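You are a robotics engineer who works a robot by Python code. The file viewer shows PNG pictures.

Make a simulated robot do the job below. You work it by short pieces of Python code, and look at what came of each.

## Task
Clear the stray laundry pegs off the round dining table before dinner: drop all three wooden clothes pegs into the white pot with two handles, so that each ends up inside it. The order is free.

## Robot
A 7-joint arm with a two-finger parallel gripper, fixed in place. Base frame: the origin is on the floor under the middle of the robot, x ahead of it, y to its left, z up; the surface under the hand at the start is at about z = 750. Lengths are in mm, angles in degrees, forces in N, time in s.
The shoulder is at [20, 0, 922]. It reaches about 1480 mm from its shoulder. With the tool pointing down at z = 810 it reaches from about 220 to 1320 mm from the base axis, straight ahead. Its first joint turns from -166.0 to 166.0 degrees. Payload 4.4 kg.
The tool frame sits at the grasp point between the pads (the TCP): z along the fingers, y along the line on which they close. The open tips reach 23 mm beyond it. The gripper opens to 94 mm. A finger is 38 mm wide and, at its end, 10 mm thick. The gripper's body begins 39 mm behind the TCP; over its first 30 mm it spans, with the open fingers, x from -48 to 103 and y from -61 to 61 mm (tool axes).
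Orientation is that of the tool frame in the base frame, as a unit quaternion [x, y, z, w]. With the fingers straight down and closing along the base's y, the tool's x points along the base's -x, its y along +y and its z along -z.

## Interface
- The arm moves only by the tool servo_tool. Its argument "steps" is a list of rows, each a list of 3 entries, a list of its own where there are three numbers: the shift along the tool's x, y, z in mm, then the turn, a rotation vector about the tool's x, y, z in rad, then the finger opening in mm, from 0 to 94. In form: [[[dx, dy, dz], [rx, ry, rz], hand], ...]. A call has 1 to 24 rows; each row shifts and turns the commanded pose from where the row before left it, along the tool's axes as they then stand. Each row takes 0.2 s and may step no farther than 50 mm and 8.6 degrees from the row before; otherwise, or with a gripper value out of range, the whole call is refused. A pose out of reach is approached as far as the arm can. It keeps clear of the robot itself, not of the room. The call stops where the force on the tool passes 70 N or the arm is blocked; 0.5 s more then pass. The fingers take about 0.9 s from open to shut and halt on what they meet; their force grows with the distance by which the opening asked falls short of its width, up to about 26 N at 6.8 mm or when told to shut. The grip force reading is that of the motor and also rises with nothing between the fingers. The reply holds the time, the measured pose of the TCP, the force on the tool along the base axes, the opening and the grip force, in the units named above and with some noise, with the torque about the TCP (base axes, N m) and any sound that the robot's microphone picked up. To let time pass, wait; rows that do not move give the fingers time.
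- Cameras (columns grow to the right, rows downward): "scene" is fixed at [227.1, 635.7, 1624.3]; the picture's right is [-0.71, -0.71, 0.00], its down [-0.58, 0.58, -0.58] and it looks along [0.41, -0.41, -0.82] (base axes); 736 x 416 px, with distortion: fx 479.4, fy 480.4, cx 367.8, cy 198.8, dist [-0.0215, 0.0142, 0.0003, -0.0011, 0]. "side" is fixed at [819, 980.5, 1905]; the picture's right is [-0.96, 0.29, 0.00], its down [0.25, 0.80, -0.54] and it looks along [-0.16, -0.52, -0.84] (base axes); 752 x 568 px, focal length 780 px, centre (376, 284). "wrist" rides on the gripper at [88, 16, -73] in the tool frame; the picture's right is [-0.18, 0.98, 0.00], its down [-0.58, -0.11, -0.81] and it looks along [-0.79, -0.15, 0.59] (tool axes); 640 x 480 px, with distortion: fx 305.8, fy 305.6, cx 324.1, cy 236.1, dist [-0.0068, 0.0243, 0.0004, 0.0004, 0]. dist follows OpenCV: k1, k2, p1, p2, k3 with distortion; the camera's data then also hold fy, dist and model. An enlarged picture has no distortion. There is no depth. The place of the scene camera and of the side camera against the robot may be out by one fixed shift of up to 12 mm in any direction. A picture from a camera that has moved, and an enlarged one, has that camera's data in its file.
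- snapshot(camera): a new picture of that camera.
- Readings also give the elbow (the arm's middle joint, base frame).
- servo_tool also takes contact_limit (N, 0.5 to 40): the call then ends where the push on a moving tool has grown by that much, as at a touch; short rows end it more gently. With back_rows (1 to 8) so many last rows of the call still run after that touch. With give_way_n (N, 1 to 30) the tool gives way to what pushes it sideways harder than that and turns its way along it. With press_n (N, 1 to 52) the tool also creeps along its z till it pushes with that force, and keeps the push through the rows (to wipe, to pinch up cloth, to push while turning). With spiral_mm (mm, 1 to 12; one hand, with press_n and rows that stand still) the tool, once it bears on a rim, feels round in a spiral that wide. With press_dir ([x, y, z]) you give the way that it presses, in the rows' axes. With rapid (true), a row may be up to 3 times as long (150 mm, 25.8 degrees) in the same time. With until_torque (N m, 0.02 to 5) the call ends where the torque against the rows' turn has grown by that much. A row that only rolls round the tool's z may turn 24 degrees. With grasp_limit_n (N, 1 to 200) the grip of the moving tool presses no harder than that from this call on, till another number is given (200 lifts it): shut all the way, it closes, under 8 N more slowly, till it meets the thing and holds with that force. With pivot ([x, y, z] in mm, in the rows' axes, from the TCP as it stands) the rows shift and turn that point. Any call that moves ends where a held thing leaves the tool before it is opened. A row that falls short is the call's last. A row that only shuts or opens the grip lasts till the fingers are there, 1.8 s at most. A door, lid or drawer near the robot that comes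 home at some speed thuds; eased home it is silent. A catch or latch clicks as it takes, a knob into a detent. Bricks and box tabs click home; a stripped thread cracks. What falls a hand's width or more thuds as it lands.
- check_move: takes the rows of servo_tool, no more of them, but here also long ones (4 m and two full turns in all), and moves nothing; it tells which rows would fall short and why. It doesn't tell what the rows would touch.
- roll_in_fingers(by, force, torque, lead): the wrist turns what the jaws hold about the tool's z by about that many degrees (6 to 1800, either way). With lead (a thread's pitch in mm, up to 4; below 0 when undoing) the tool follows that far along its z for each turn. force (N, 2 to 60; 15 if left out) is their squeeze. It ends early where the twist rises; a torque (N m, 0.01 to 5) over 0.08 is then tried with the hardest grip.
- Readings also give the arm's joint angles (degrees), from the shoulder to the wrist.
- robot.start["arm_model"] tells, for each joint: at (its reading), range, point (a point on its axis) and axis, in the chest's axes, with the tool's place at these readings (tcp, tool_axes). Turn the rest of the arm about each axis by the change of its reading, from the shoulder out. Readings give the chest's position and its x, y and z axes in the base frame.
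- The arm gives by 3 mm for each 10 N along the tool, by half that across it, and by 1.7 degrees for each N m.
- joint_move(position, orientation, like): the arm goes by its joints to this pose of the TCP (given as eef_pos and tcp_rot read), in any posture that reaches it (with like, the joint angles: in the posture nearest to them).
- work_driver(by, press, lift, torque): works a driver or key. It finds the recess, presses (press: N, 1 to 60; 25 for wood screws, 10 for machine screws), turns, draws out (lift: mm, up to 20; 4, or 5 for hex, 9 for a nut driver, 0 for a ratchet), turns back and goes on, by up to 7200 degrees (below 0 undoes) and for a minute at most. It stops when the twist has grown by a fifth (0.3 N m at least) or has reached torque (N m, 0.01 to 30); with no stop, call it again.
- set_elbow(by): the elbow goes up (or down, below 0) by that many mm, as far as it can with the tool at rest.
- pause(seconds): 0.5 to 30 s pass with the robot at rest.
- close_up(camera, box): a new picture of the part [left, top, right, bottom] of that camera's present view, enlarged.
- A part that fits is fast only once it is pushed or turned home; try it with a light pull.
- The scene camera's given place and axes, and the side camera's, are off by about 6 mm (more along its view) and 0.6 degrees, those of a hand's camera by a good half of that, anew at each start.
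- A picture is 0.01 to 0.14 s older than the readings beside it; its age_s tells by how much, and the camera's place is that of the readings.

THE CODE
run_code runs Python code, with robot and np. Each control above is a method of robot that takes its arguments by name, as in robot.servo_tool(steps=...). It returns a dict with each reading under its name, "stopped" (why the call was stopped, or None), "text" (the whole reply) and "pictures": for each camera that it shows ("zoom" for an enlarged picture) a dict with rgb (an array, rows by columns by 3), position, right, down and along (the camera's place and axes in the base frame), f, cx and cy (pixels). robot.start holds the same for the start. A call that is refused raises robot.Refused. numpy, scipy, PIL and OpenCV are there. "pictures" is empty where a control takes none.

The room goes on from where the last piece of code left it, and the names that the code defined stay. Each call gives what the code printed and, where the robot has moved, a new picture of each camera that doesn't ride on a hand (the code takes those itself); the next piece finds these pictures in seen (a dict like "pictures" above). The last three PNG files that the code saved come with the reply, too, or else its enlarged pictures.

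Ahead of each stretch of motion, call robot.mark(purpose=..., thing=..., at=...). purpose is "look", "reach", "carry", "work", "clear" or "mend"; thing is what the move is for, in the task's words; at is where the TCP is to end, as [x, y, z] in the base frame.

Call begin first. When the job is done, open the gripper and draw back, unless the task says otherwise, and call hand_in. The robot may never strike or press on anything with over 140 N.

Request:
begin()

```text
The code runs in /workdir/runs/start0.
t: 0.0
eef_pos: [618.5, 239.6, 1140.9]
tcp_rot: [0.0, 1.0, 0.0, 0.0]
force: [-0.4, 0.1, -0.8]
moment: [0.0, -0.02, 0.0]
opening: 94.1
grasp_force: 0.0
joint angles: [-21.9, -4.6, 14.3, 110.0, 0.0, 60.3, 21.9]
elbow: [92.9, 28.8, 1588.3]
chest position: [0.1, -0.2, 921.7]
chest axes: [[1.0, 0.0002, 0.0], [-0.0002, 1.0, 0.0], [0.0, 0.0, 1.0]]
at 0 s; pictures: scene, side
```

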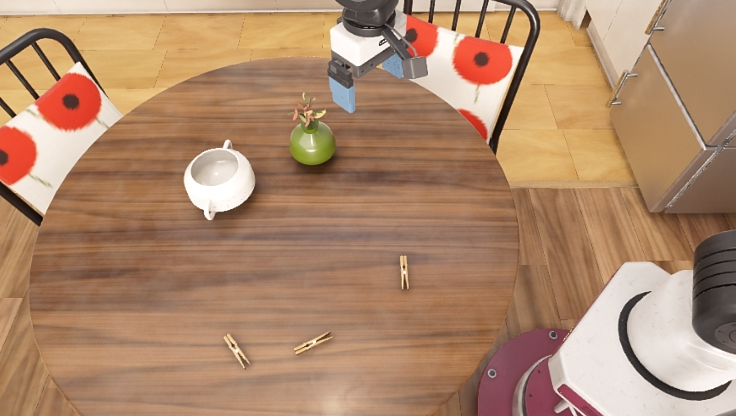

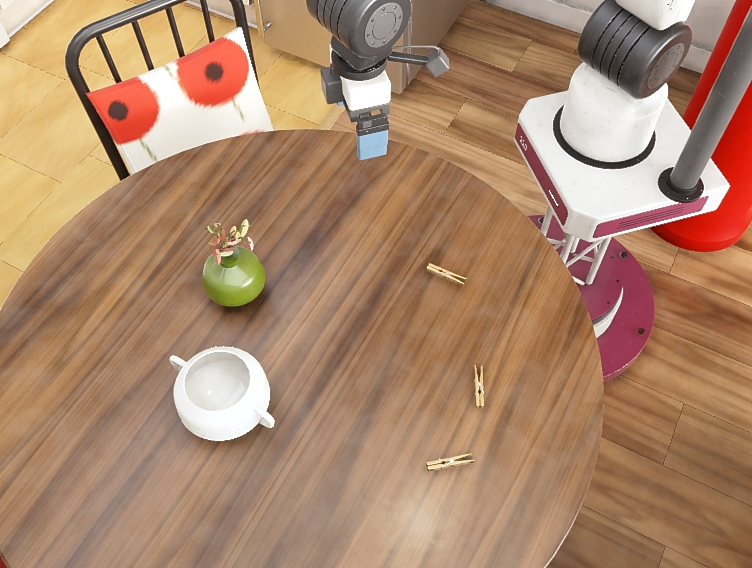

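```python
from PIL import Image
import cv2
print(robot.start.keys())
for k,v in robot.start['pictures'].items():
    print(k,{a:b for a,b in v.items() if a!='rgb'})
print(robot.start['arm_model'])
Z={}
def cu(cam,box,name):
    r=robot.close_up(camera=cam,box=box)
    p=r['pictures']['zoom']; Z[name]=p
    Image.fromarray(p['rgb']).save(name+'.png')
    print(name,p['rgb'].shape,{a:b for a,b in p.items() if a!='rgb'})
    return p
cu('side',[400,240,494,310],'sA')
cu('side',[432,350,526,420],'sB')
cu('side',[402,428,496,498],'sC')
```

```text
dict_keys(['stopped', 'text', 't', 'eef_pos', 'tcp_rot', 'force', 'moment', 'opening', 'grasp_force', 'joint angles', 'elbow', 'chest position', 'chest axes', 'pictures', 'arm_model'])
scene {'position': array([ 227.1,  635.7, 1624.3]), 'right': array([-0.7086, -0.7056,  0.    ]), 'down': array([-0.577 ,  0.5795, -0.5755]), 'along': array([ 0.4061, -0.4078, -0.8178]), 'f': 479.4, 'cx': 367.8, 'cy': 198.8, 'fy': 480.4, 'dist': array([-0.0215,  0.0142,  0.0003, -0.0011,  0.    ]), 'model': 'radial', 'age_s': 0.101}
wrist {'position': array([ 528.9,  256.2, 1212.7]), 'right': array([1.836e-01, 9.830e-01, 4.000e-04]), 'down': array([ 0.5817, -0.109 ,  0.806 ]), 'along': array([ 0.7924, -0.1478, -0.5919]), 'f': 305.8, 'cx': 324.1, 'cy': 236.1, 'fy': 305.6, 'dist': array([-0.0068,  0.0243,  0.0004,  0.0004,  0.    ]), 'model': 'radial', 'age_s': 0.045}
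side {'position': array([ 819. ,  980.5, 1905. ]), 'right': array([-0.9556,  0.2946,  0.    ]), 'down': array([ 0.2474,  0.8027, -0.5427]), 'along': array([-0.1599, -0.5186, -0.8399]), 'f': 780.3, 'cx': 376.0, 'cy': 284.0, 'age_s': 0.081}
{'at': [-21.88, -4.62, 14.27, 110.04, 0.0, 60.31, 21.87], 'range': [[-164.0, 164.0], [-84.0, 118.0], [-26.0, 95.0], [2.0, 147.0], [-164.0, 164.0], [-115.0, 115.0], [-172.0, 172.0]], 'point': [[20.0, 0.0, -221.9], [20.0, 0.0, 0.0], [-5.3, -10.1, 336.9], [92.1, 28.9, 661.9], [275.6, 102.6, 605.5], [617.6, 240.0, 395.4], [617.6, 240.0, 325.4]], 'axis': [[0.0, 0.0, -1.0], [-0.3726, 0.928, 0.0], [-0.3726, 0.928, 0.0], [-0.3726, 0.928, 0.0], [0.8062, 0.3237, -0.4953], [-0.3726, 0.928, 0.0], [0.0, 0.0, -1.0]], 'slides': [False, False, False, False, False, False, False], 'tcp': [617.6, 240.0, 218.4], 'tool_axes': [[-1.0, -0.0001, 0.0], [-0.0001, 1.0, 0.0], [0.0, 0.0, -1.0]]}
sA (568, 752, 3) {'position': array([ 819. ,  980.5, 1905. ]), 'right': array([-0.9556,  0.2946,  0.    ]), 'down': array([ 0.2474,  0.8027, -0.5427]), 'along': array([-0.1599, -0.5186, -0.8399]), 'f': 6242.3, 'cx': -192.0, 'cy': 356.0, 'age_s': 0.081}
sB (568, 752, 3) {'position': array([ 819. ,  980.5, 1905. ]), 'right': array([-0.9556,  0.2946,  0.    ]), 'down': array([ 0.2474,  0.8027, -0.5427]), 'along': array([-0.1599, -0.5186, -0.8399]), 'f': 6242.3, 'cx': -448.0, 'cy': -524.0, 'age_s': 0.081}
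sC (568, 752, 3) {'position': array([ 819. ,  980.5, 1905. ]), 'right': array([-0.9556,  0.2946,  0.    ]), 'down': array([ 0.2474,  0.8027, -0.5427]), 'along': array([-0.1599, -0.5186, -0.8399]), 'f': 6242.3, 'cx': -208.0, 'cy': -1148.0, 'age_s': 0.081}
at 0 s; pictures: sA.png, sB.png, sC.png
```

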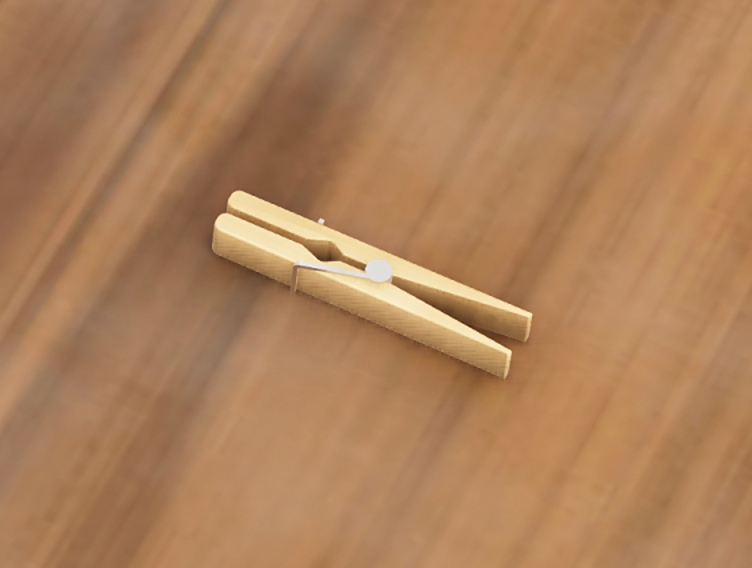

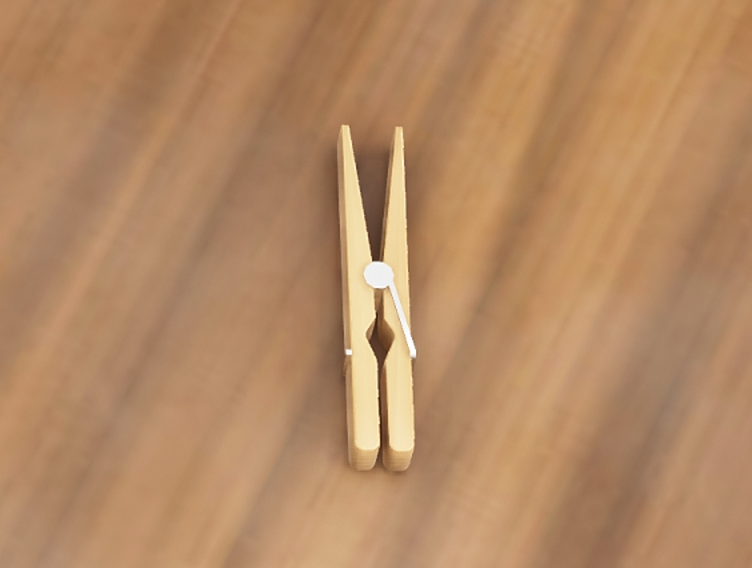

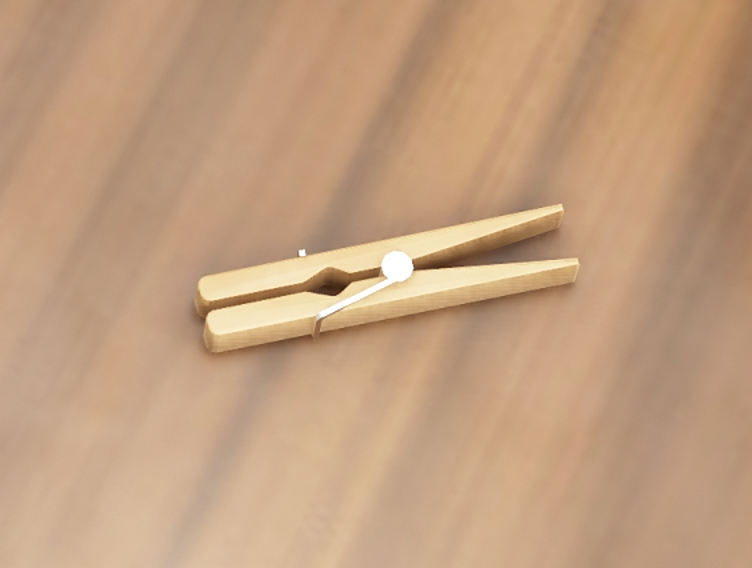

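```python
cu('scene',[358,246,450,298],'cA')
cu('scene',[268,317,360,369],'cB')
cu('scene',[190,325,282,377],'cC')
```

```text
cA (416, 736, 3) {'position': array([ 227.1,  635.7, 1624.3]), 'right': array([-0.7086, -0.7056,  0.    ]), 'down': array([-0.577 ,  0.5795, -0.5755]), 'along': array([ 0.4061, -0.4078, -0.8178]), 'f': 3827.2, 'cx': 78.0, 'cy': -376.0, 'age_s': 0.101}
cB (416, 736, 3) {'position': array([ 227.1,  635.7, 1624.3]), 'right': array([-0.7086, -0.7056,  0.    ]), 'down': array([-0.577 ,  0.5795, -0.5755]), 'along': array([ 0.4061, -0.4078, -0.8178]), 'f': 3819.1, 'cx': 796.8, 'cy': -940.5, 'age_s': 0.101}
cC (416, 736, 3) {'position': array([ 227.1,  635.7, 1624.3]), 'right': array([-0.7086, -0.7056,  0.    ]), 'down': array([-0.577 ,  0.5795, -0.5755]), 'along': array([ 0.4061, -0.4078, -0.8178]), 'f': 3806.7, 'cx': 1417.0, 'cy': -1001.6, 'age_s': 0.101}
at 0 s; pictures: cA.png, cB.png, cC.png
```

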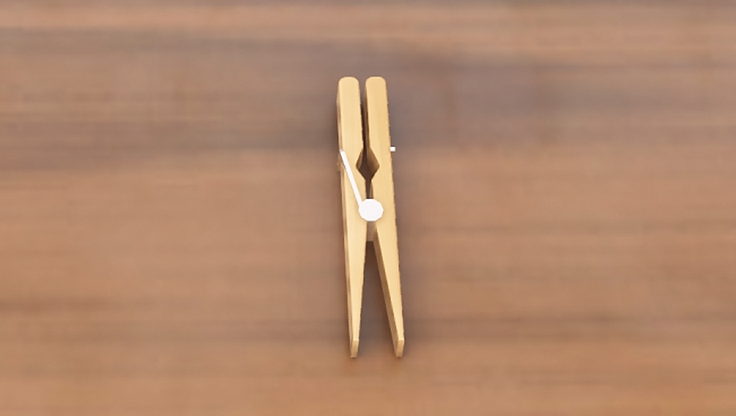

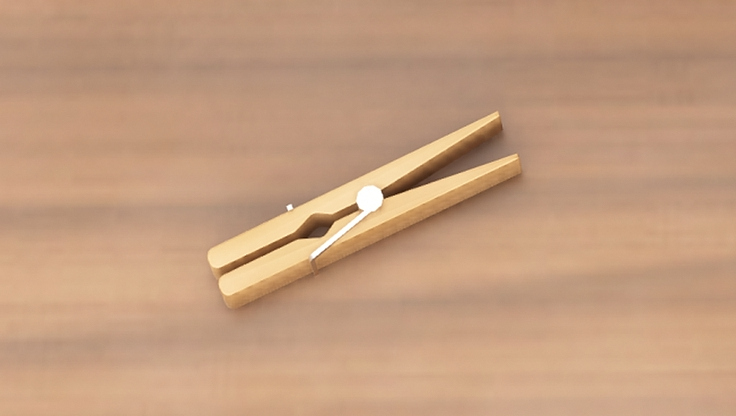

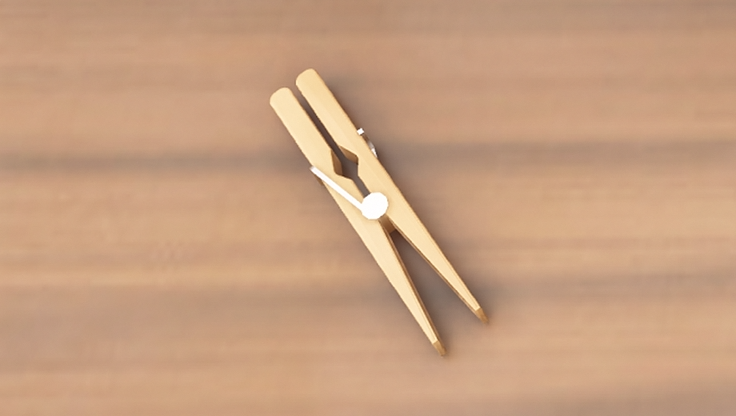

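```python
cu('scene',[140,135,300,225],'cP')
cu('side',[152,338,292,444],'sP')
w0=robot.snapshot(camera='wrist')['pictures']['wrist']
Image.fromarray(w0['rgb']).save('w0.png')
print({a:b for a,b in w0.items() if a!='rgb'})
```

```text
cP (416, 736, 3) {'position': array([ 227.1,  635.7, 1624.3]), 'right': array([-0.7086, -0.7056,  0.    ]), 'down': array([-0.577 ,  0.5795, -0.5755]), 'along': array([ 0.4061, -0.4078, -0.8178]), 'f': 2196.2, 'cx': 1046.5, 'cy': 294.4, 'age_s': 0.101}
sP (568, 752, 3) {'position': array([ 819. ,  980.5, 1905. ]), 'right': array([-0.9556,  0.2946,  0.    ]), 'down': array([ 0.2474,  0.8027, -0.5427]), 'along': array([-0.1599, -0.5186, -0.8399]), 'f': 4181.1, 'cx': 1201.2, 'cy': -289.4, 'age_s': 0.081}
{'position': array([ 528.9,  256.2, 1212.7]), 'right': array([1.836e-01, 9.830e-01, 4.000e-04]), 'down': array([ 0.5817, -0.109 ,  0.806 ]), 'along': array([ 0.7924, -0.1478, -0.5919]), 'f': 305.8, 'cx': 324.1, 'cy': 236.1, 'fy': 305.6, 'dist': array([-0.0068,  0.0243,  0.0004,  0.0004,  0.    ]), 'model': 'radial', 'age_s': 0.045}
at 0 s; pictures: cP.png, sP.png, w0.png
```

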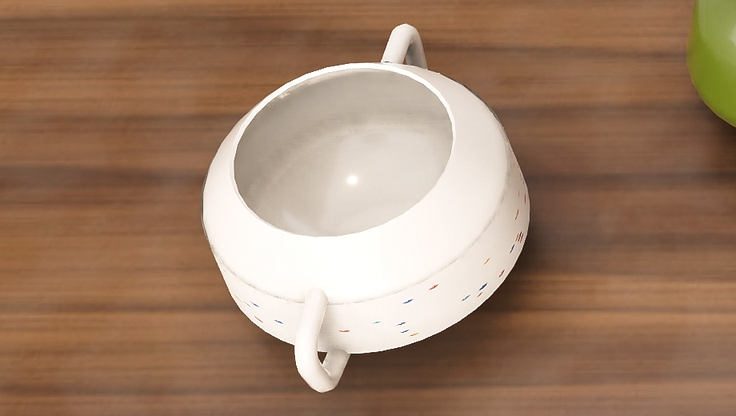

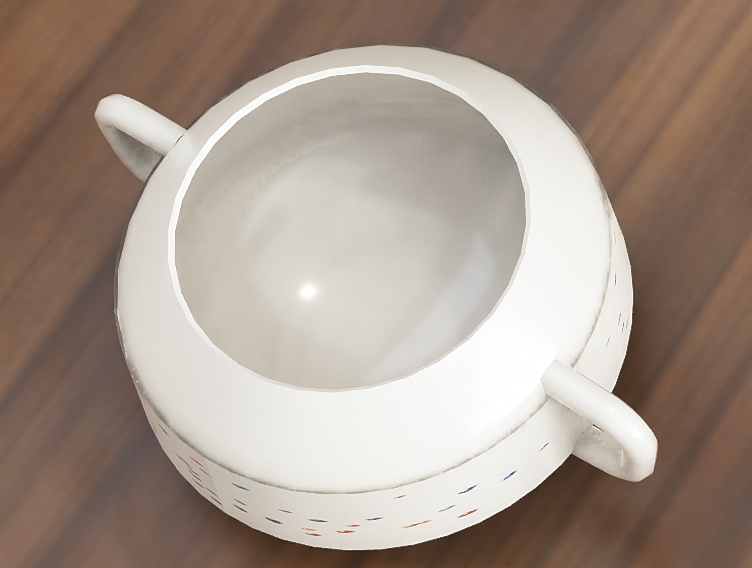

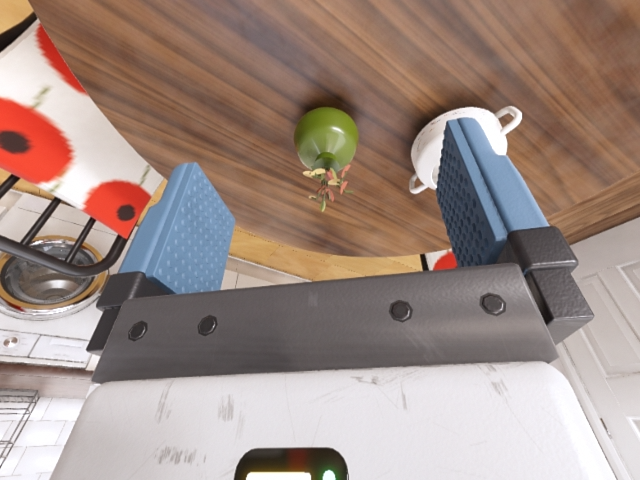

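```python
from scipy.spatial.transform import Rotation as Rot
from scipy.optimize import least_squares
def ray(p,uv):
    u,v=uv
    fy=p.get('fy',p['f'])
    if 'dist' in p:
        K=np.array([[p['f'],0,p['cx']],[0,fy,p['cy']],[0,0,1]])
        x,y=cv2.undistortPoints(np.array([[[u,v]]],float),K,np.array(p['dist']))[0,0]
    else:
        x,y=(u-p['cx'])/p['f'],(v-p['cy'])/fy
    d=p['right']*x+p['down']*y+p['along']
    return np.array(p['position'],float),d/np.linalg.norm(d)
def proj(p,X):
    d=np.array(X,float)-p['position']
    x,y,z=d@p['right'],d@p['down'],d@p['along']
    x=x/z;y=y/z
    if 'dist' in p:
        k1,k2,p1,p2,k3=p['dist'];r2=x*x+y*y
        s=1+k1*r2+k2*r2*r2
        x,y=x*s+2*p1*x*y+p2*(r2+2*x*x), y*s+p1*(r2+2*y*y)+2*p2*x*y
    return np.array([p['f']*x+p['cx'],p.get('fy',p['f'])*y+p['cy']]).T
def onz(p,uv,z):
    o,d=ray(p,uv); return o+d*(z-o[2])/d[2]
def tri(*obs):
    A=np.zeros((3,3));b=np.zeros(3);rs=[]
    for p,uv in obs:
        o,d=ray(p,uv);M=np.eye(3)-np.outer(d,d);A+=M;b+=M@o;rs.append((o,d))
    X=np.linalg.solve(A,b)
    return X,[round(float(np.linalg.norm(np.cross(X-o,d))),1) for o,d in rs]
np.set_printoptions(precision=1,suppress=True)
F={'A':{'coil':((378,270),(371,209)),'t1':((531,314),(400,341)),'t2':((510,351),(354,342)),'nose':((225,204),(362,78))},
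   'B':{'coil':((378,274),(370,198)),'t1':((345,125),(498,113)),'t2':((399,127),(518,156)),'nose':((383,449),(214,267))},
   'C':{'coil':((397,265),(374,205)),'t1':((562,206),(478,309)),'t2':((578,260),(435,342)),'nose':((203,301),(290,81))}}
for k,f in F.items():
    for n,(a,b) in f.items():
        print(k,n,tri((Z['s'+k],a),(Z['c'+k],b)),onz(Z['s'+k],a,760),onz(Z['c'+k],b,760))
# rim (inner)
sr=[(365,72),(420,79),(470,104),(505,143),(524,200),(521,250),(495,308),(450,353),(400,379),(330,390),(270,380),(222,352),(185,298),(175,240),(190,180),(225,133),(270,99),(320,78)]
cr=[(360,68),(405,74),(440,98),(453,130),(445,167),(415,204),(370,228),(320,236),(275,226),(243,198),(234,165),(245,129),(275,98),(315,77)]
for z in range(810,880,10):
    out=[]
    for p,pts in((Z['sP'],sr),(Z['cP'],cr)):
        P=np.array([onz(p,u,z)[:2] for u in pts])
        s=least_squares(lambda c:np.linalg.norm(P-c[:2],axis=1)-c[2],[*P.mean(0),50])
        out.append((s.x,round(s.fun.std(),2)))
    print(z,out)
```

```text
A coil (array([475.9, 285.6, 763. ]), [4.6, 4.6]) [474.3 289.  760. ] [478.7 279.5 760. ]
A t1 (array([447.5, 306. , 761.8]), [4.3, 4.3]) [446.2 309.8 760. ] [449.7 300.9 760. ]
A t2 (array([455.3, 313.9, 761.7]), [4.2, 4.2]) [454.1 317.5 760. ] [457.5 309.  760. ]
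A nose (array([502.3, 259.9, 763.5]), [4.2, 4.2]) [500.8 262.4 760. ] [505.2 253.9 760. ]
B coil (array([499.3, 502.4, 759.9]), [3.4, 3.4]) [498.2 505.8 760. ] [500.8 499.3 760. ]
B t1 (array([493.3, 468.4, 759.2]), [3.6, 3.6]) [492.5 472.4 760. ] [494.7 465.1 760. ]
B t2 (array([482.8, 471.9, 758.6]), [3.6, 3.6]) [482.1 476.1 760. ] [484.  468.7 760. ]
B nose (array([512.3, 538. , 759.7]), [3.7, 3.7]) [511.2 541.7 760. ] [513.9 534.6 760. ]
C coil (array([586.3, 611.4, 760.3]), [2.6, 2.6]) [585.3 613.8 760. ] [587.7 609.1 760. ]
C t1 (array([551.6, 608.9, 758.2]), [2.7, 2.7]) [551.  612.1 760. ] [552.3 606.6 760. ]
C t2 (array([552.6, 620. , 758.3]), [2.6, 2.6]) [552. 623. 760.] [553.2 617.7 760. ]
C nose (array([623.8, 607.6, 760.2]), [2.2, 2.2]) [622.9 609.6 760. ] [625.  605.7 760. ]
810 [(array([897.6, 401.9,  50.5]), np.float64(0.25)), (array([927.5, 405.5,  51.1]), np.float64(0.31))]
820 [(array([896.9, 407.2,  50.1]), np.float64(0.25)), (array([918.9, 408.3,  50.5]), np.float64(0.3))]
830 [(array([896.2, 412.5,  49.6]), np.float64(0.25)), (array([910.3, 411.2,  49.9]), np.float64(0.3))]
840 [(array([895.4, 417.8,  49.1]), np.float64(0.24)), (array([901.7, 414. ,  49.2]), np.float64(0.3))]
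850 [(array([894.7, 423.1,  48.7]), np.float64(0.24)), (array([893.1, 416.8,  48.6]), np.float64(0.29))]
860 [(array([894. , 428.4,  48.2]), np.float64(0.24)), (array([884.5, 419.6,  48. ]), np.float64(0.29))]
870 [(array([893.3, 433.6,  47.8]), np.float64(0.24)), (array([875.9, 422.5,  47.4]), np.float64(0.29))]
at 0 s; pictures: none, as the robot has not moved
```

```python
cu('scene',[290,20,450,120],'cG')
cu('side',[300,55,450,168],'sG')
S=robot.start['pictures']
print('vase',tri((S['side'],(234,277)),(S['scene'],(313,144)),(w0,(326,138))))
print('plant top',tri((S['side'],(230,232)),(S['scene'],(308,108)),(w0,(328,187))))
for y in(-47,47):
    for x in(-19,19):
        X=np.array([618.5+x,239.6+y,1140.9-23]); print(X,proj(Z['cG'],X),proj(Z['sG'],X),proj(w0,X))
```

```text
cG (416, 736, 3) {'position': array([ 227.1,  635.7, 1624.3]), 'right': array([-0.7, -0.7,  0. ]), 'down': array([-0.6,  0.6, -0.6]), 'along': array([ 0.4, -0.4, -0.8]), 'f': 1985.5, 'cx': 358.4, 'cy': 741.7, 'age_s': 0.101}
sG (568, 752, 3) {'position': array([ 819. ,  980.5, 1905. ]), 'right': array([-1. ,  0.3,  0. ]), 'down': array([ 0.2,  0.8, -0.5]), 'along': array([-0.2, -0.5, -0.8]), 'f': 3911.8, 'cx': 381.0, 'cy': 1148.8, 'age_s': 0.081}
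vase (array([835.3, 202.9, 789. ]), [2.7, 5.3, 3.5])
plant top (array([823. , 208.3, 916.3]), [1.2, 5.4, 4.4])
[ 599.5  192.6 1117.9] [488.2 262.1] [301.8 229.6] [199.4 164.7]
[ 637.5  192.6 1117.9] [415.4 214.6] [172.1 258. ] [238.2 223.4]
[ 599.5  286.6 1117.9] [309.1 388.9] [400.7 466.7] [445.8 126.3]
[ 637.5  286.6 1117.9] [236.3 336.3] [265.6 497.8] [434.7 199.4]
at 0 s; pictures: cG.png, sG.png
```

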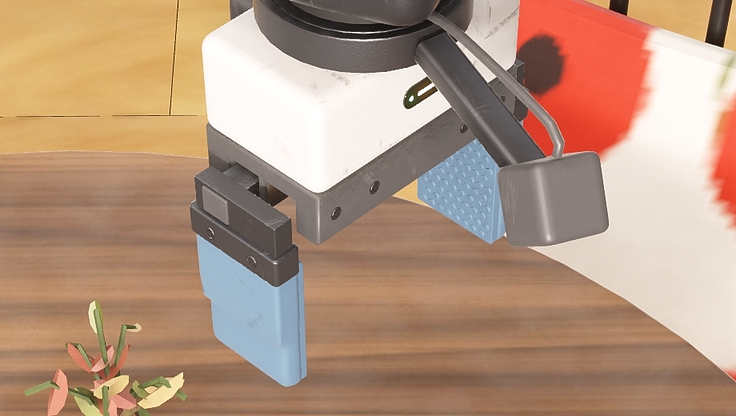

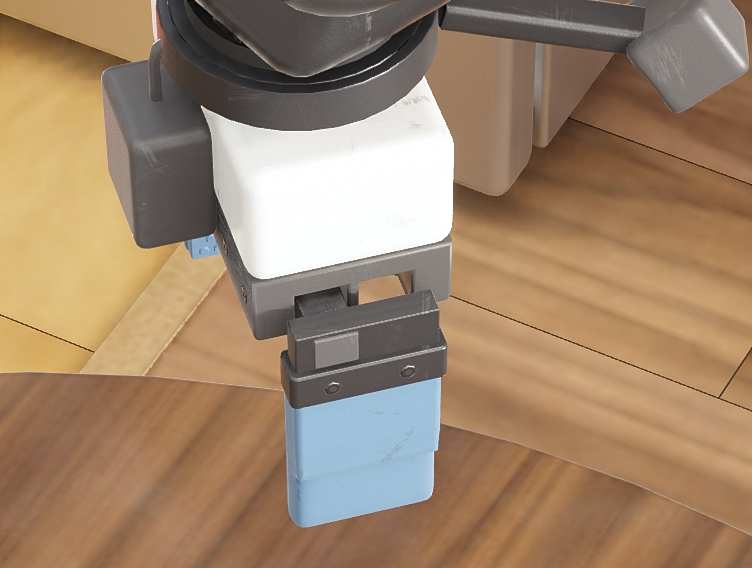

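```python
R0=Rot.from_quat([0,1,0,0])
def Ry(psi): return Rot.from_euler('z',psi,degrees=True)*R0
cmd={'p':np.array(robot.start['eef_pos'],float),'psi':0.0,'o':94.0}
def rows_from(wps):
    rows=[];p=cmd['p'].copy();R=Ry(cmd['psi'])
    for q,psi,o in wps:
        Rn=Ry(psi)
        rows.append([[float(v) for v in R.inv().apply(np.array(q)-p)],[float(v) for v in (R.inv()*Rn).as_rotvec()],float(o)])
        p=np.array(q,float);R=Rn
    return rows
def prof(n,a=2,b=3):
    v=np.ones(n)
    for i in range(min(a,n)): v[i]=min(v[i],(i+1)/(a+1))
    for i in range(min(b,n)): v[n-1-i]=min(v[n-1-i],(i+0.7)/(b+0.7))
    return np.cumsum(v)/v.sum()
def line(q,psi,o,n):
    return [(cmd['p']+(np.array(q)-cmd['p'])*s,cmd['psi']+(psi-cmd['psi'])*s,cmd['o']+(o-cmd['o'])*min(1,(i+1)/max(1,n-2))) for i,s in enumerate(prof(n))]
def run(wps,**kw):
    global last
    r=robot.servo_tool(steps=rows_from(wps),**kw); last=r
    cmd['p']=np.array(wps[-1][0],float);cmd['psi']=wps[-1][1];cmd['o']=wps[-1][2]
    e=(Rot.from_quat(r['tcp_rot'])*R0.inv()).as_euler('xyz',degrees=True)
    print(r['text']);print('cmd',cmd,'euler',e,'stopped',r['stopped'])
    return r
def wsnap(name):
    p=robot.snapshot(camera='wrist')['pictures']['wrist'];Z[name]=p
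    Image.fromarray(p['rgb']).save(name+'.png');return p
def wzoom(p,X,name,hw=100):
    u,v=proj(p,X);hh=hw*0.75
    l=int(np.clip(u-hw,0,640-2*hw));t=int(np.clip(v-hh,0,480-2*hh))
    return cu('wrist',[l,t,int(l+2*hw),int(t+2*hh)],name)
tgt=[478,285,840]
wps=line(tgt,-44.5,42,11)
print(robot.check_move(steps=rows_from(wps))['text'])
robot.mark(purpose='reach',thing='first wooden clothes peg',at=[478,285,775])
r=run(wps)
p=wsnap('wA');wzoom(p,[478,285,760],'wAz')
```

```text
every row is in reach
t: 2.7
eef_pos: [477.7, 287.9, 839.0]
tcp_rot: [0.379, 0.926, 0.002, 0.001]
force: [0.6, 0.1, 1.2]
moment: [-0.03, 0.01, 0.0]
opening: 42.1
grasp_force: 0.1
joint angles: [-32.0, -1.8, 29.8, 122.6, 0.0, 29.2, 76.4]
elbow: [180.4, 102.6, 1535.8]
joints allow a turn about the tool's z of: [90.0, -240.0]
chest position: [0.1, -0.2, 921.7]
chest axes: [[1.0, 0.0, 0.0], [0.0, 1.0, 0.0], [0.0, 0.0, 1.0]]
cmd {'p': array([478., 285., 840.]), 'psi': np.float64(-44.5), 'o': 42.0} euler [  0.3  -0.  -44.5] stopped None
wAz (480, 640, 3) {'position': array([427.2, 359.7, 910. ]), 'right': array([0.8, 0.6, 0. ]), 'down': array([ 0.3, -0.5,  0.8]), 'along': array([ 0.5, -0.7, -0.6]), 'f': 977.8, 'cx': 333.1, 'cy': 649.5, 'age_s': 0.039}
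at 3 s; pictures: scene, side, wA.png, wAz.png
```

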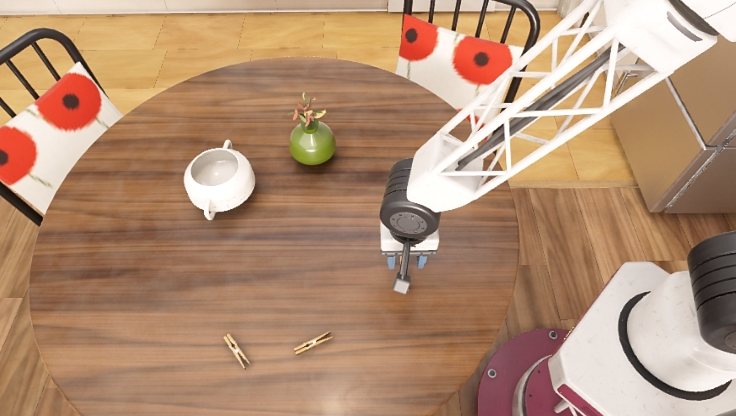

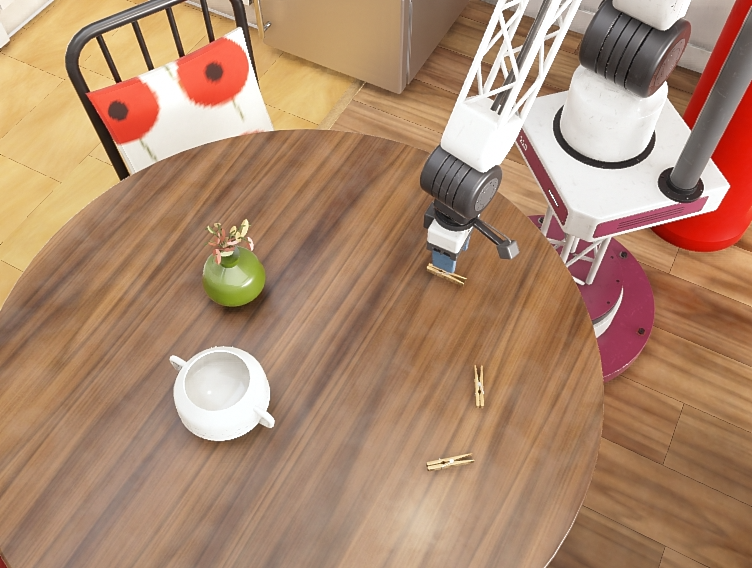

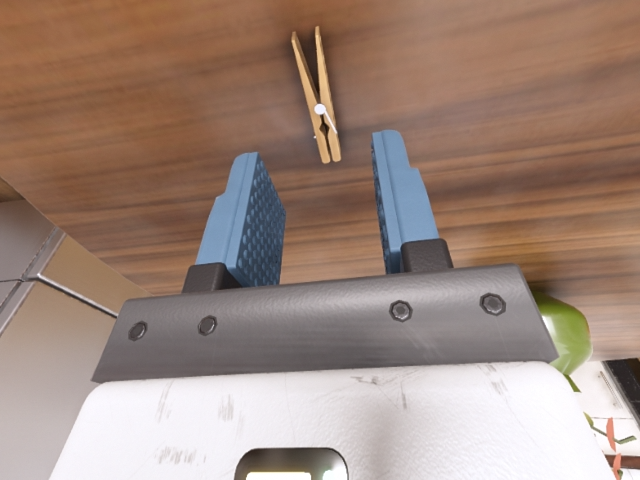

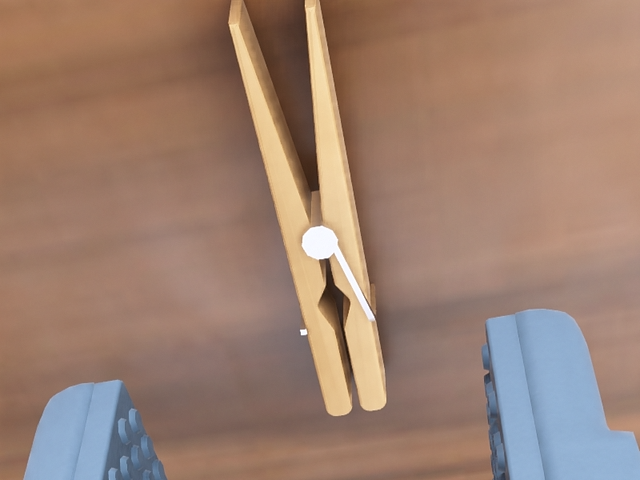

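```python
p=Z['wAz']
fw={'coil':(320,242),'t1':(233,24),'t2':(310,7),'nose':(356,413)}
for n,uv in fw.items():
    print(n,onz(p,uv,760),tri((p,uv),(Z['sA'],F['A'][n][0]),(Z['cA'],F['A'][n][1])))
for z in(756,758,760,762,764):
    t=(onz(p,fw['t1'],z)+onz(p,fw['t2'],z))/2;n=onz(p,fw['nose'],z);d=n-t
    print(z,np.linalg.norm(d),np.degrees(np.arctan2(d[1],d[0])),(n+t)/2)
for k in 'ABC':
  for i,c in enumerate('sc'):
    f=F[k];pp=Z[c+k]
    t=(onz(pp,f['t1'][i],760)+onz(pp,f['t2'][i],760))/2;n=onz(pp,f['nose'][i],760);d=n-t
    print(k,c,round(np.linalg.norm(d),1),round(np.degrees(np.arctan2(d[1],d[0])),1))
rr=robot.snapshot(camera='wrist');print(rr['text'])
Rt=Rot.from_quat(last['tcp_rot'])
for y in(-21,21):
    print(proj(p,np.array(last['eef_pos'])+Rt.apply([19,y,23])))
print(Rt.inv().apply(p['position']-np.array(last['eef_pos'])))
cu('side',[400,220,494,290],'sA2')
```

```text
coil [477.6 284.7 760. ] (array([476.1, 286.1, 763.5]), [0.5, 4.5, 4.8])
t1 [449.4 304.7 760. ] (array([448. , 306.1, 762.5]), [1.0, 4.7, 4.0])
t2 [456.9 312.5 760. ] (array([455.7, 313.8, 762.3]), [0.9, 4.6, 3.8])
nose [503.6 259.1 760. ] (array([502.3, 260. , 762.9]), [0.8, 3.8, 4.6])
756 72.60153545410631 -44.50053916826853 [479.7 281.8 756. ]
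758 71.65865837028674 -44.50053916826856 [479.1 282.8 758. ]
760 70.71578128646722 -44.50053916826855 [478.4 283.8 760. ]
762 69.7729042026477 -44.500539168268546 [477.7 284.8 762. ]
764 68.83002711882804 -44.500539168268574 [477.  285.9 764. ]
A s 72.0 -45.3
A c 72.5 -44.7
B s 71.6 70.5
B c 72.0 70.0
C s 71.9 -6.3
C c 72.5 -5.1
taken
[127.4 371.5]
[488.6 314.6]
[ 86.3  16.1 -71. ]
sA2 (568, 752, 3) {'position': array([ 819. ,  980.5, 1905. ]), 'right': array([-1. ,  0.3,  0. ]), 'down': array([ 0.2,  0.8, -0.5]), 'along': array([-0.2, -0.5, -0.8]), 'f': 6242.3, 'cx': -192.0, 'cy': 516.0, 'age_s': 0.042}
at 3 s; pictures: sA2.png
```

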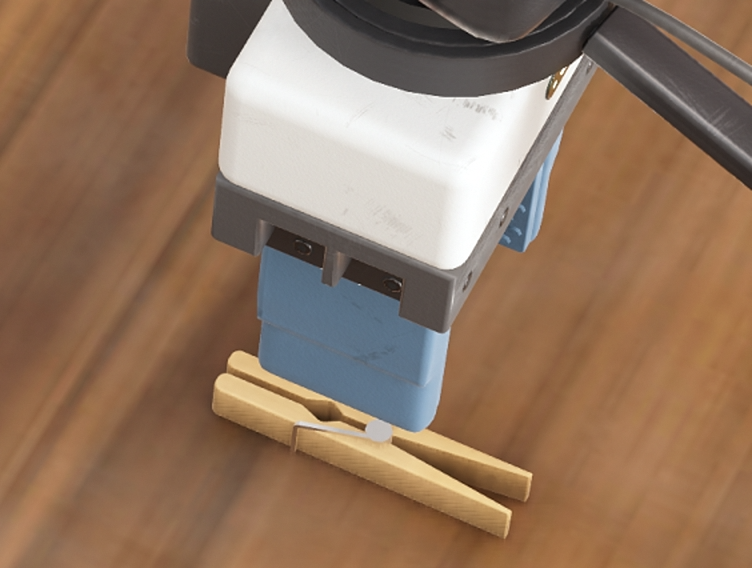

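```python
robot.mark(purpose='reach',thing='first wooden clothes peg',at=[479.5,282,776])
r=run(line([479.5,281.5,776.3],-44.5,42,4))
if abs(r['force'][2])<6 and 773.5<r['eef_pos'][2]<777.5:
    r=run([(cmd['p'],cmd['psi'],0)],grasp_limit_n=15)
p=wsnap('wA2');wzoom(p,[478,284,760],'wA2z',120)
```

```text
t: 3.9
eef_pos: [479.4, 281.0, 775.7]
tcp_rot: [0.378, 0.926, 0.002, 0.001]
force: [0.1, 0.4, -0.3]
moment: [-0.02, 0.03, 0.01]
opening: 42.1
grasp_force: 0.2
joint angles: [-31.5, 2.1, 33.3, 121.4, 0.1, 23.0, 75.8]
elbow: [232.1, 128.7, 1507.3]
joints allow a turn about the tool's z of: [90.0, -240.0]
chest position: [0.1, -0.2, 921.7]
chest axes: [[1.0, 0.0, 0.0], [0.0, 1.0, 0.0], [0.0, 0.0, 1.0]]
cmd {'p': array([479.5, 281.5, 776.3]), 'psi': np.float64(-44.5), 'o': 42.0} euler [  0.3  -0.  -44.4] stopped None
t: 5.9
eef_pos: [479.4, 281.0, 775.7]
tcp_rot: [0.378, 0.926, 0.002, 0.001]
force: [0.3, -0.2, 0.3]
mean force: [-0.04, -0.04, 0.15]
moment: [0.0, 0.04, 0.02]
opening: 0.9
grasp_force: 0.0
joint angles: [-31.5, 2.1, 33.3, 121.4, 0.1, 23.0, 75.8]
elbow: [232.5, 128.1, 1507.4]
joints allow a turn about the tool's z of: [90.0, -240.0]
chest position: [0.1, -0.2, 921.7]
chest axes: [[1.0, 0.0, 0.0], [0.0, 1.0, 0.0], [0.0, 0.0, 1.0]]
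cmd {'p': array([479.5, 281.5, 776.3]), 'psi': np.float64(-44.5), 'o': 0} euler [  0.3  -0.  -44.4] stopped None
wA2z (480, 640, 3) {'position': array([426.8, 356. , 847.5]), 'right': array([0.8, 0.6, 0. ]), 'down': array([ 0.3, -0.5,  0.8]), 'along': array([ 0.5, -0.7, -0.6]), 'f': 814.2, 'cx': 317.6, 'cy': 362.9, 'age_s': 0.042}
at 6 s; pictures: scene, side, wA2.png, wA2z.png
```

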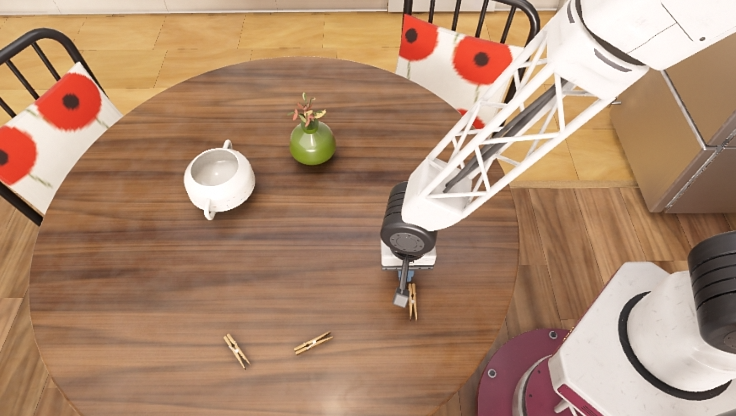

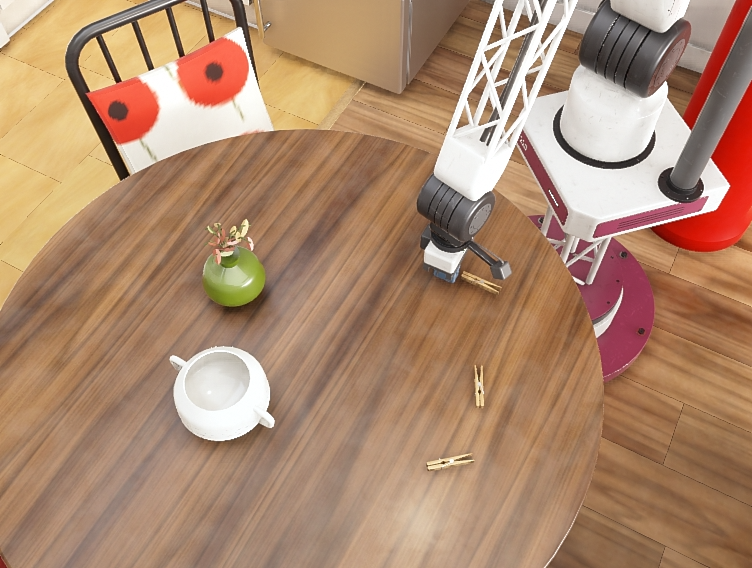

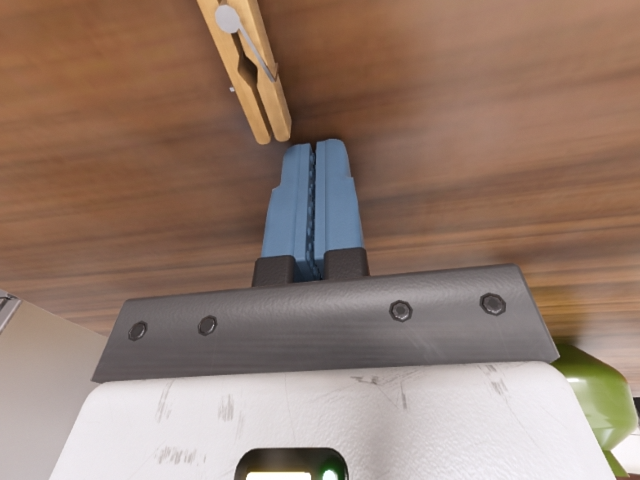

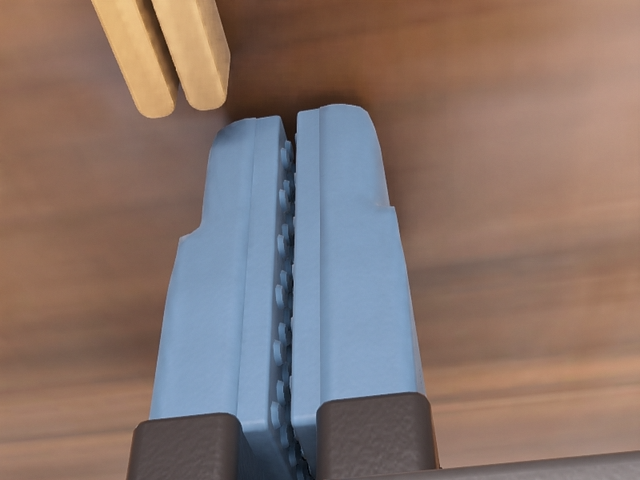

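```python
cu('side',[415,240,509,310],'sA3')
cu('scene',[362,272,454,324],'cA3')
cu('wrist',[150,0,390,180],'wA3')
```

```text
sA3 (568, 752, 3) {'position': array([ 819. ,  980.5, 1905. ]), 'right': array([-1. ,  0.3,  0. ]), 'down': array([ 0.2,  0.8, -0.5]), 'along': array([-0.2, -0.5, -0.8]), 'f': 6242.3, 'cx': -312.0, 'cy': 356.0, 'age_s': 0.045}
cA3 (416, 736, 3) {'position': array([ 227.1,  635.7, 1624.3]), 'right': array([-0.7, -0.7,  0. ]), 'down': array([-0.6,  0.6, -0.6]), 'along': array([ 0.4, -0.4, -0.8]), 'f': 3823.7, 'cx': 46.1, 'cy': -582.7, 'age_s': 0.065}
wA3 (480, 640, 3) {'position': array([426.8, 356. , 847.5]), 'right': array([0.8, 0.6, 0. ]), 'down': array([ 0.3, -0.5,  0.8]), 'along': array([ 0.5, -0.7, -0.6]), 'f': 815.1, 'cx': 464.1, 'cy': 628.3, 'age_s': 0.042}
at 6 s; pictures: sA3.png, cA3.png, wA3.png
```

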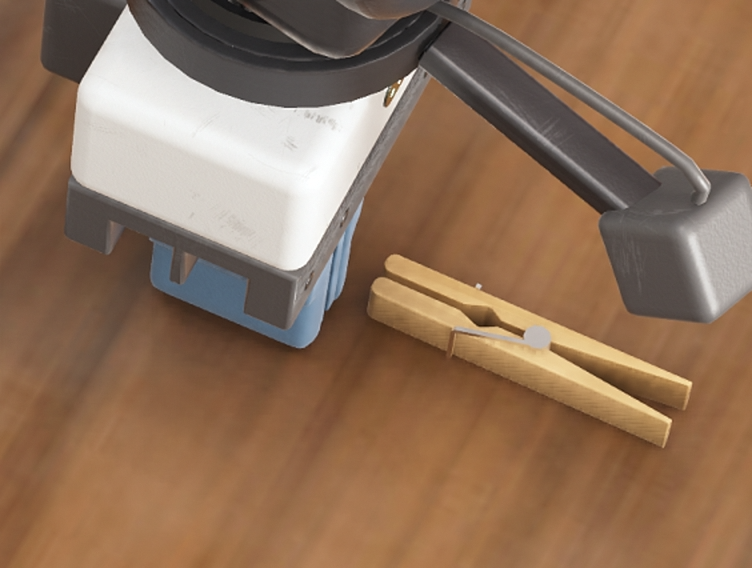

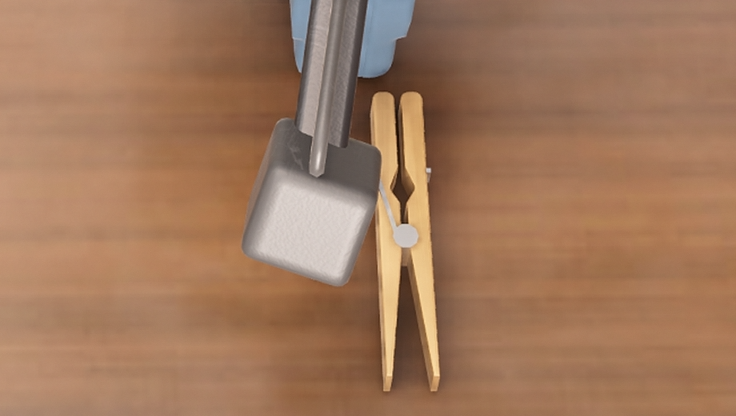

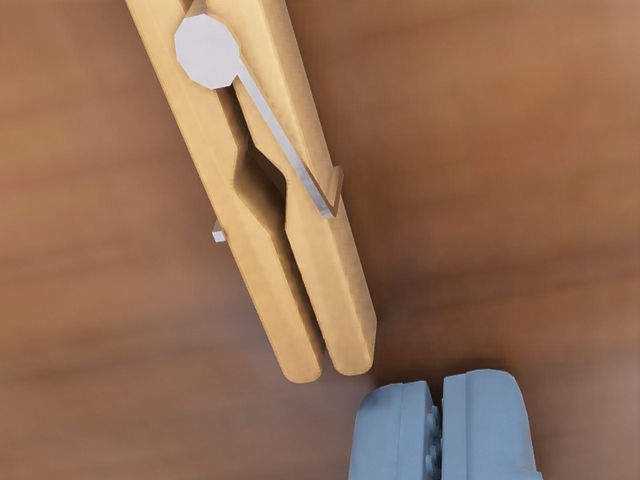

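```python
s,c,w=Z['sA3'],Z['cA3'],Z['wA3']
G={'coil':((537,337),(405,235),(208,51)),'nose':((382,268),(397,93),(328,378)),'wire':((456,328),None,(330,215)),'wire2':((478,286),(428,171),(218,237)),'t1':((691,383),(436,377),None),'t2':((670,420),(387,378),None)}
for n,o in G.items():
    ob=[(p,u) for p,u in zip((s,c,w),o) if u]
    print(n,tri(*ob),[onz(p,u,760) for p,u in ob])
    if o[2]: print('   side+wrist',tri((s,o[0]),(w,o[2])))
Rt=Rot.from_quat(last['tcp_rot']);P=np.array(last['eef_pos'])
for y in(-10,0,10):
  for x in(19,-19):
    X=P+Rt.apply([x,y,23]);print(x,y,X,proj(s,X),proj(c,X),proj(w,X))
# finger tip pad corner
print('tip',tri((s,(326,312)),(w,(427,381))),tri((s,(312,347)),(w,(500,370))))
# peg height from tail edge
T=onz(s,(670,420),760)
for h in(8,9,10,11,12):print(h,proj(s,T-[0,0,h]))
# table height by plane sweep between wrist pictures
def ortho(p,z,x0,x1,y0,y1,res=0.5):
    xs=np.arange(x0,x1,res);ys=np.arange(y0,y1,res)
    X,Y=np.meshgrid(xs,ys);pts=np.stack([X.ravel(),Y.ravel(),np.full(X.size,z)],1)
    uv=proj(p,pts).reshape(*X.shape,2).astype(np.float32)
    return cv2.remap(p['rgb'],uv[...,0],uv[...,1],cv2.INTER_LINEAR),uv
for z in range(738,762,2):
    a,ua=ortho(Z['wA'],z,350,650,130,430);b,ub=ortho(Z['wA2'],z,350,650,130,430)
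    def ok(u,l,r):return (u[...,1]>10)&(u[...,1]<200)&(((u[...,0]>60)&(u[...,0]<l))|((u[...,0]>r)&(u[...,0]<630)))
    m=cv2.erode((ok(ua,200,430)&ok(ub,180,380)).astype(np.uint8),np.ones((15,15)))>0
    def hp(i):
        g=i.astype(np.float32).mean(2);return cv2.GaussianBlur(g,(0,0),1.5)-cv2.GaussianBlur(g,(0,0),6)
    print(z,m.sum(),round(np.corrcoef(hp(a)[m],hp(b)[m])[0,1],3))
```

```text
coil (array([423.8, 319.5, 761.9]), [4.7, 4.6, 0.6]) [array([422. , 323.5, 760. ]), array([425.7, 314.1, 760. ]), array([424.3, 318.8, 760. ])]
   side+wrist (array([423.4, 322.2, 762.1]), [2.5, 2.5])
nose (array([449.6, 293.2, 761.7]), [4.0, 4.6, 0.8]) [array([448. , 296.5, 760. ]), array([451.9, 287.8, 760. ]), array([450.1, 292.9, 760. ])]
   side+wrist (array([449. , 297.5, 764.2]), [1.3, 1.3])
wire (array([439.5, 316.2, 764.2]), [2.1, 2.1]) [array([438.1, 316.1, 760. ]), array([440.6, 311.7, 760. ])]
   side+wrist (array([439.5, 316.2, 764.2]), [2.1, 2.1])
wire2 (array([431. , 303.1, 761.4]), [4.5, 4.6, 0.6]) [array([429.5, 307.2, 760. ]), array([432.8, 297.8, 760. ]), array([431.6, 302.5, 760. ])]
   side+wrist (array([431.3, 308.8, 766.5]), [1.9, 1.9])
t1 (array([395.2, 339.8, 760. ]), [4.4, 4.4]) [array([394.3, 344.6, 760. ]), array([396.9, 335.4, 760. ])]
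t2 (array([403.2, 347.9, 760.3]), [4.1, 4.1]) [array([402.3, 352.1, 760. ]), array([404.9, 343.7, 760. ])]
19 -10 [458.9 287.2 752.6] [318.4 264.9] [375.   85.8] [370.1 403.1]
-19 -10 [486.1 260.6 752.7] [162.9 200. ] [365.7 -51.6] [428.2 572.4]
19 0 [465.9 294.4 752.7] [299.9 298.3] [334.7  86.2] [438.6 392.6]
-19 0 [493.  267.8 752.7] [144.  232.9] [326.4 -51.3] [483.1 565.8]
19 10 [472.9 301.5 752.7] [281.2 331.9] [294.5  86.6] [508.9 381.8]
-19 10 [500.  274.9 752.8] [124.9 266. ] [287.  -50.9] [539.1 559.1]
tip (array([462.1, 299.1, 755.6]), [1.8, 1.8]) (array([468.6, 306.8, 756.3]), [2.1, 2.1])
8 [665.3 439.5]
9 [664.7 441.9]
10 [664.1 444.4]
11 [663.5 446.8]
12 [662.9 449.2]
738 21340 0.225
740 20286 0.452
742 19146 0.693
744 18146 0.856
746 17096 0.841
748 16042 0.648
750 15150 0.371
752 14168 0.112
754 13279 -0.069
756 12408 -0.173
758 11517 -0.238
760 10762 -0.276
at 6 s; pictures: none, as the robot has not moved
```

```python
OFF=np.array([89.6,16.6,-71.8])
def toolcam(p):
    q=dict(p);q['position']=OFF.copy()
    for k in('right','down','along'):q[k]=R0.inv().apply(w0[k])
    return q
a,b=toolcam(Z['wAz']),toolcam(Z['wA2z'])
def sh(p,dy):
    q=dict(p);q['position']=p['position']-[0,dy,0];return q
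print('left',tri((sh(a,-21.05),(122,380)),(sh(b,-0.45),(281,116))))
print('right',tri((sh(a,21.05),(486,320)),(sh(b,0.45),(297,112))))
print('left seam',tri((sh(a,-21.05),(94,383)),(sh(b,-0.45),(256,118))))
print('right seam',tri((sh(a,21.05),(515,314)),(sh(b,0.45),(320,108))))
c0=toolcam(w0)
print('left 94',tri((sh(c0,-47.05),(197,162.5)),(sh(b,-0.45),(281,116))))
print('right 94',tri((sh(c0,47.05),(447,121)),(sh(b,0.45),(297,112))))
cu('wrist',[270,125,350,185],'wT')
cu('scene',[392,272,422,289],'cT')
cu('side',[446,268,470,286],'sT')
```

```text
left (array([20. , -1.2, 24. ]), [0.0, 0.0])
right (array([20.2,  0.3, 24.1]), [0.0, 0.0])
left seam (array([20. , -4.8, 24.3]), [0.1, 0.1])
right seam (array([20.2,  3.6, 24.2]), [0.1, 0.1])
left 94 (array([19.3, -1.3, 24.6]), [0.2, 0.2])
right 94 (array([20.4,  0.3, 23.8]), [0.1, 0.1])
wT (480, 640, 3) {'position': array([426.8, 356. , 847.5]), 'right': array([0.8, 0.6, 0. ]), 'down': array([ 0.3, -0.5,  0.8]), 'along': array([ 0.5, -0.7, -0.6]), 'f': 2440.4, 'cx': 432.7, 'cy': 888.1, 'age_s': 0.042}
cT (416, 736, 3) {'position': array([ 227.1,  635.7, 1624.3]), 'right': array([-0.7, -0.7,  0. ]), 'down': array([-0.6,  0.6, -0.6]), 'along': array([ 0.4, -0.4, -0.8]), 'f': 7215.1, 'cx': -222.8, 'cy': -1020.3, 'age_s': 0.065}
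sT (568, 752, 3) {'position': array([ 819. ,  980.5, 1905. ]), 'right': array([-1. ,  0.3,  0. ]), 'down': array([ 0.2,  0.8, -0.5]), 'along': array([-0.2, -0.5, -0.8]), 'f': 12484.5, 'cx': -936.0, 'cy': 396.0, 'age_s': 0.045}
at 6 s; pictures: wT.png, cT.png, sT.png
```

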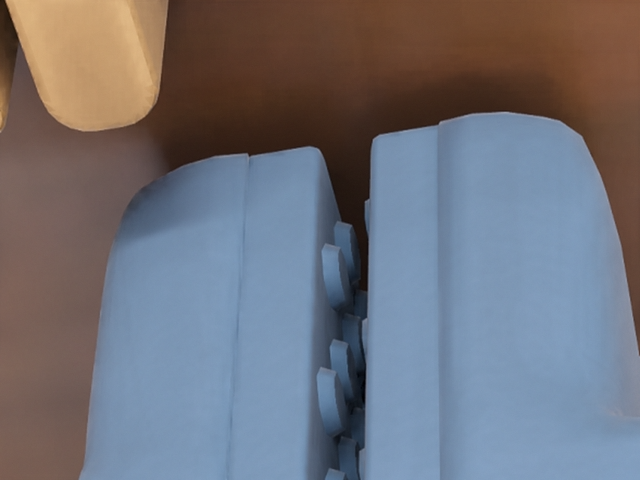

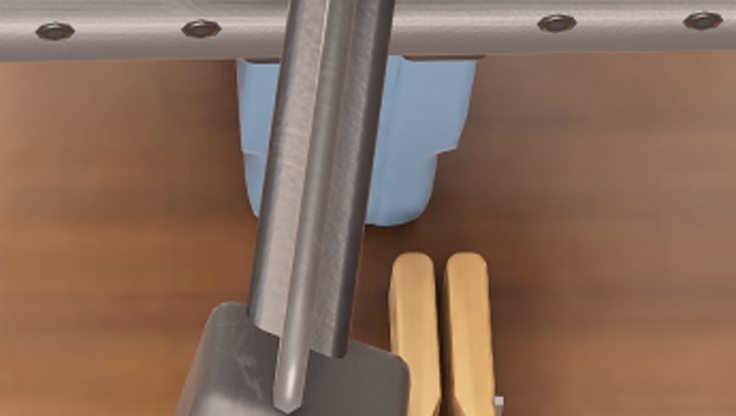

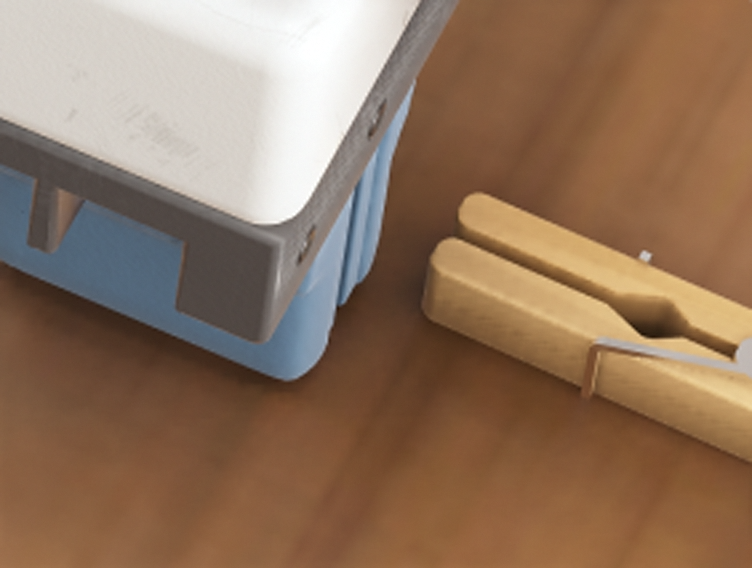

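```python
cu('wrist',[110,280,238,376],'wS1')
cu('wrist',[384,260,512,356],'wS2')
```

```text
wS1 (480, 640, 3) {'position': array([426.8, 356. , 847.5]), 'right': array([0.8, 0.6, 0. ]), 'down': array([ 0.3, -0.5,  0.8]), 'along': array([ 0.5, -0.7, -0.6]), 'f': 1527.3, 'cx': 1068.5, 'cy': -218.9, 'age_s': 0.042}
wS2 (480, 640, 3) {'position': array([426.8, 356. , 847.5]), 'right': array([0.8, 0.6, 0. ]), 'down': array([ 0.3, -0.5,  0.8]), 'along': array([ 0.5, -0.7, -0.6]), 'f': 1527.3, 'cx': -298.0, 'cy': -119.3, 'age_s': 0.042}
at 6 s; pictures: wS1.png, wS2.png
```

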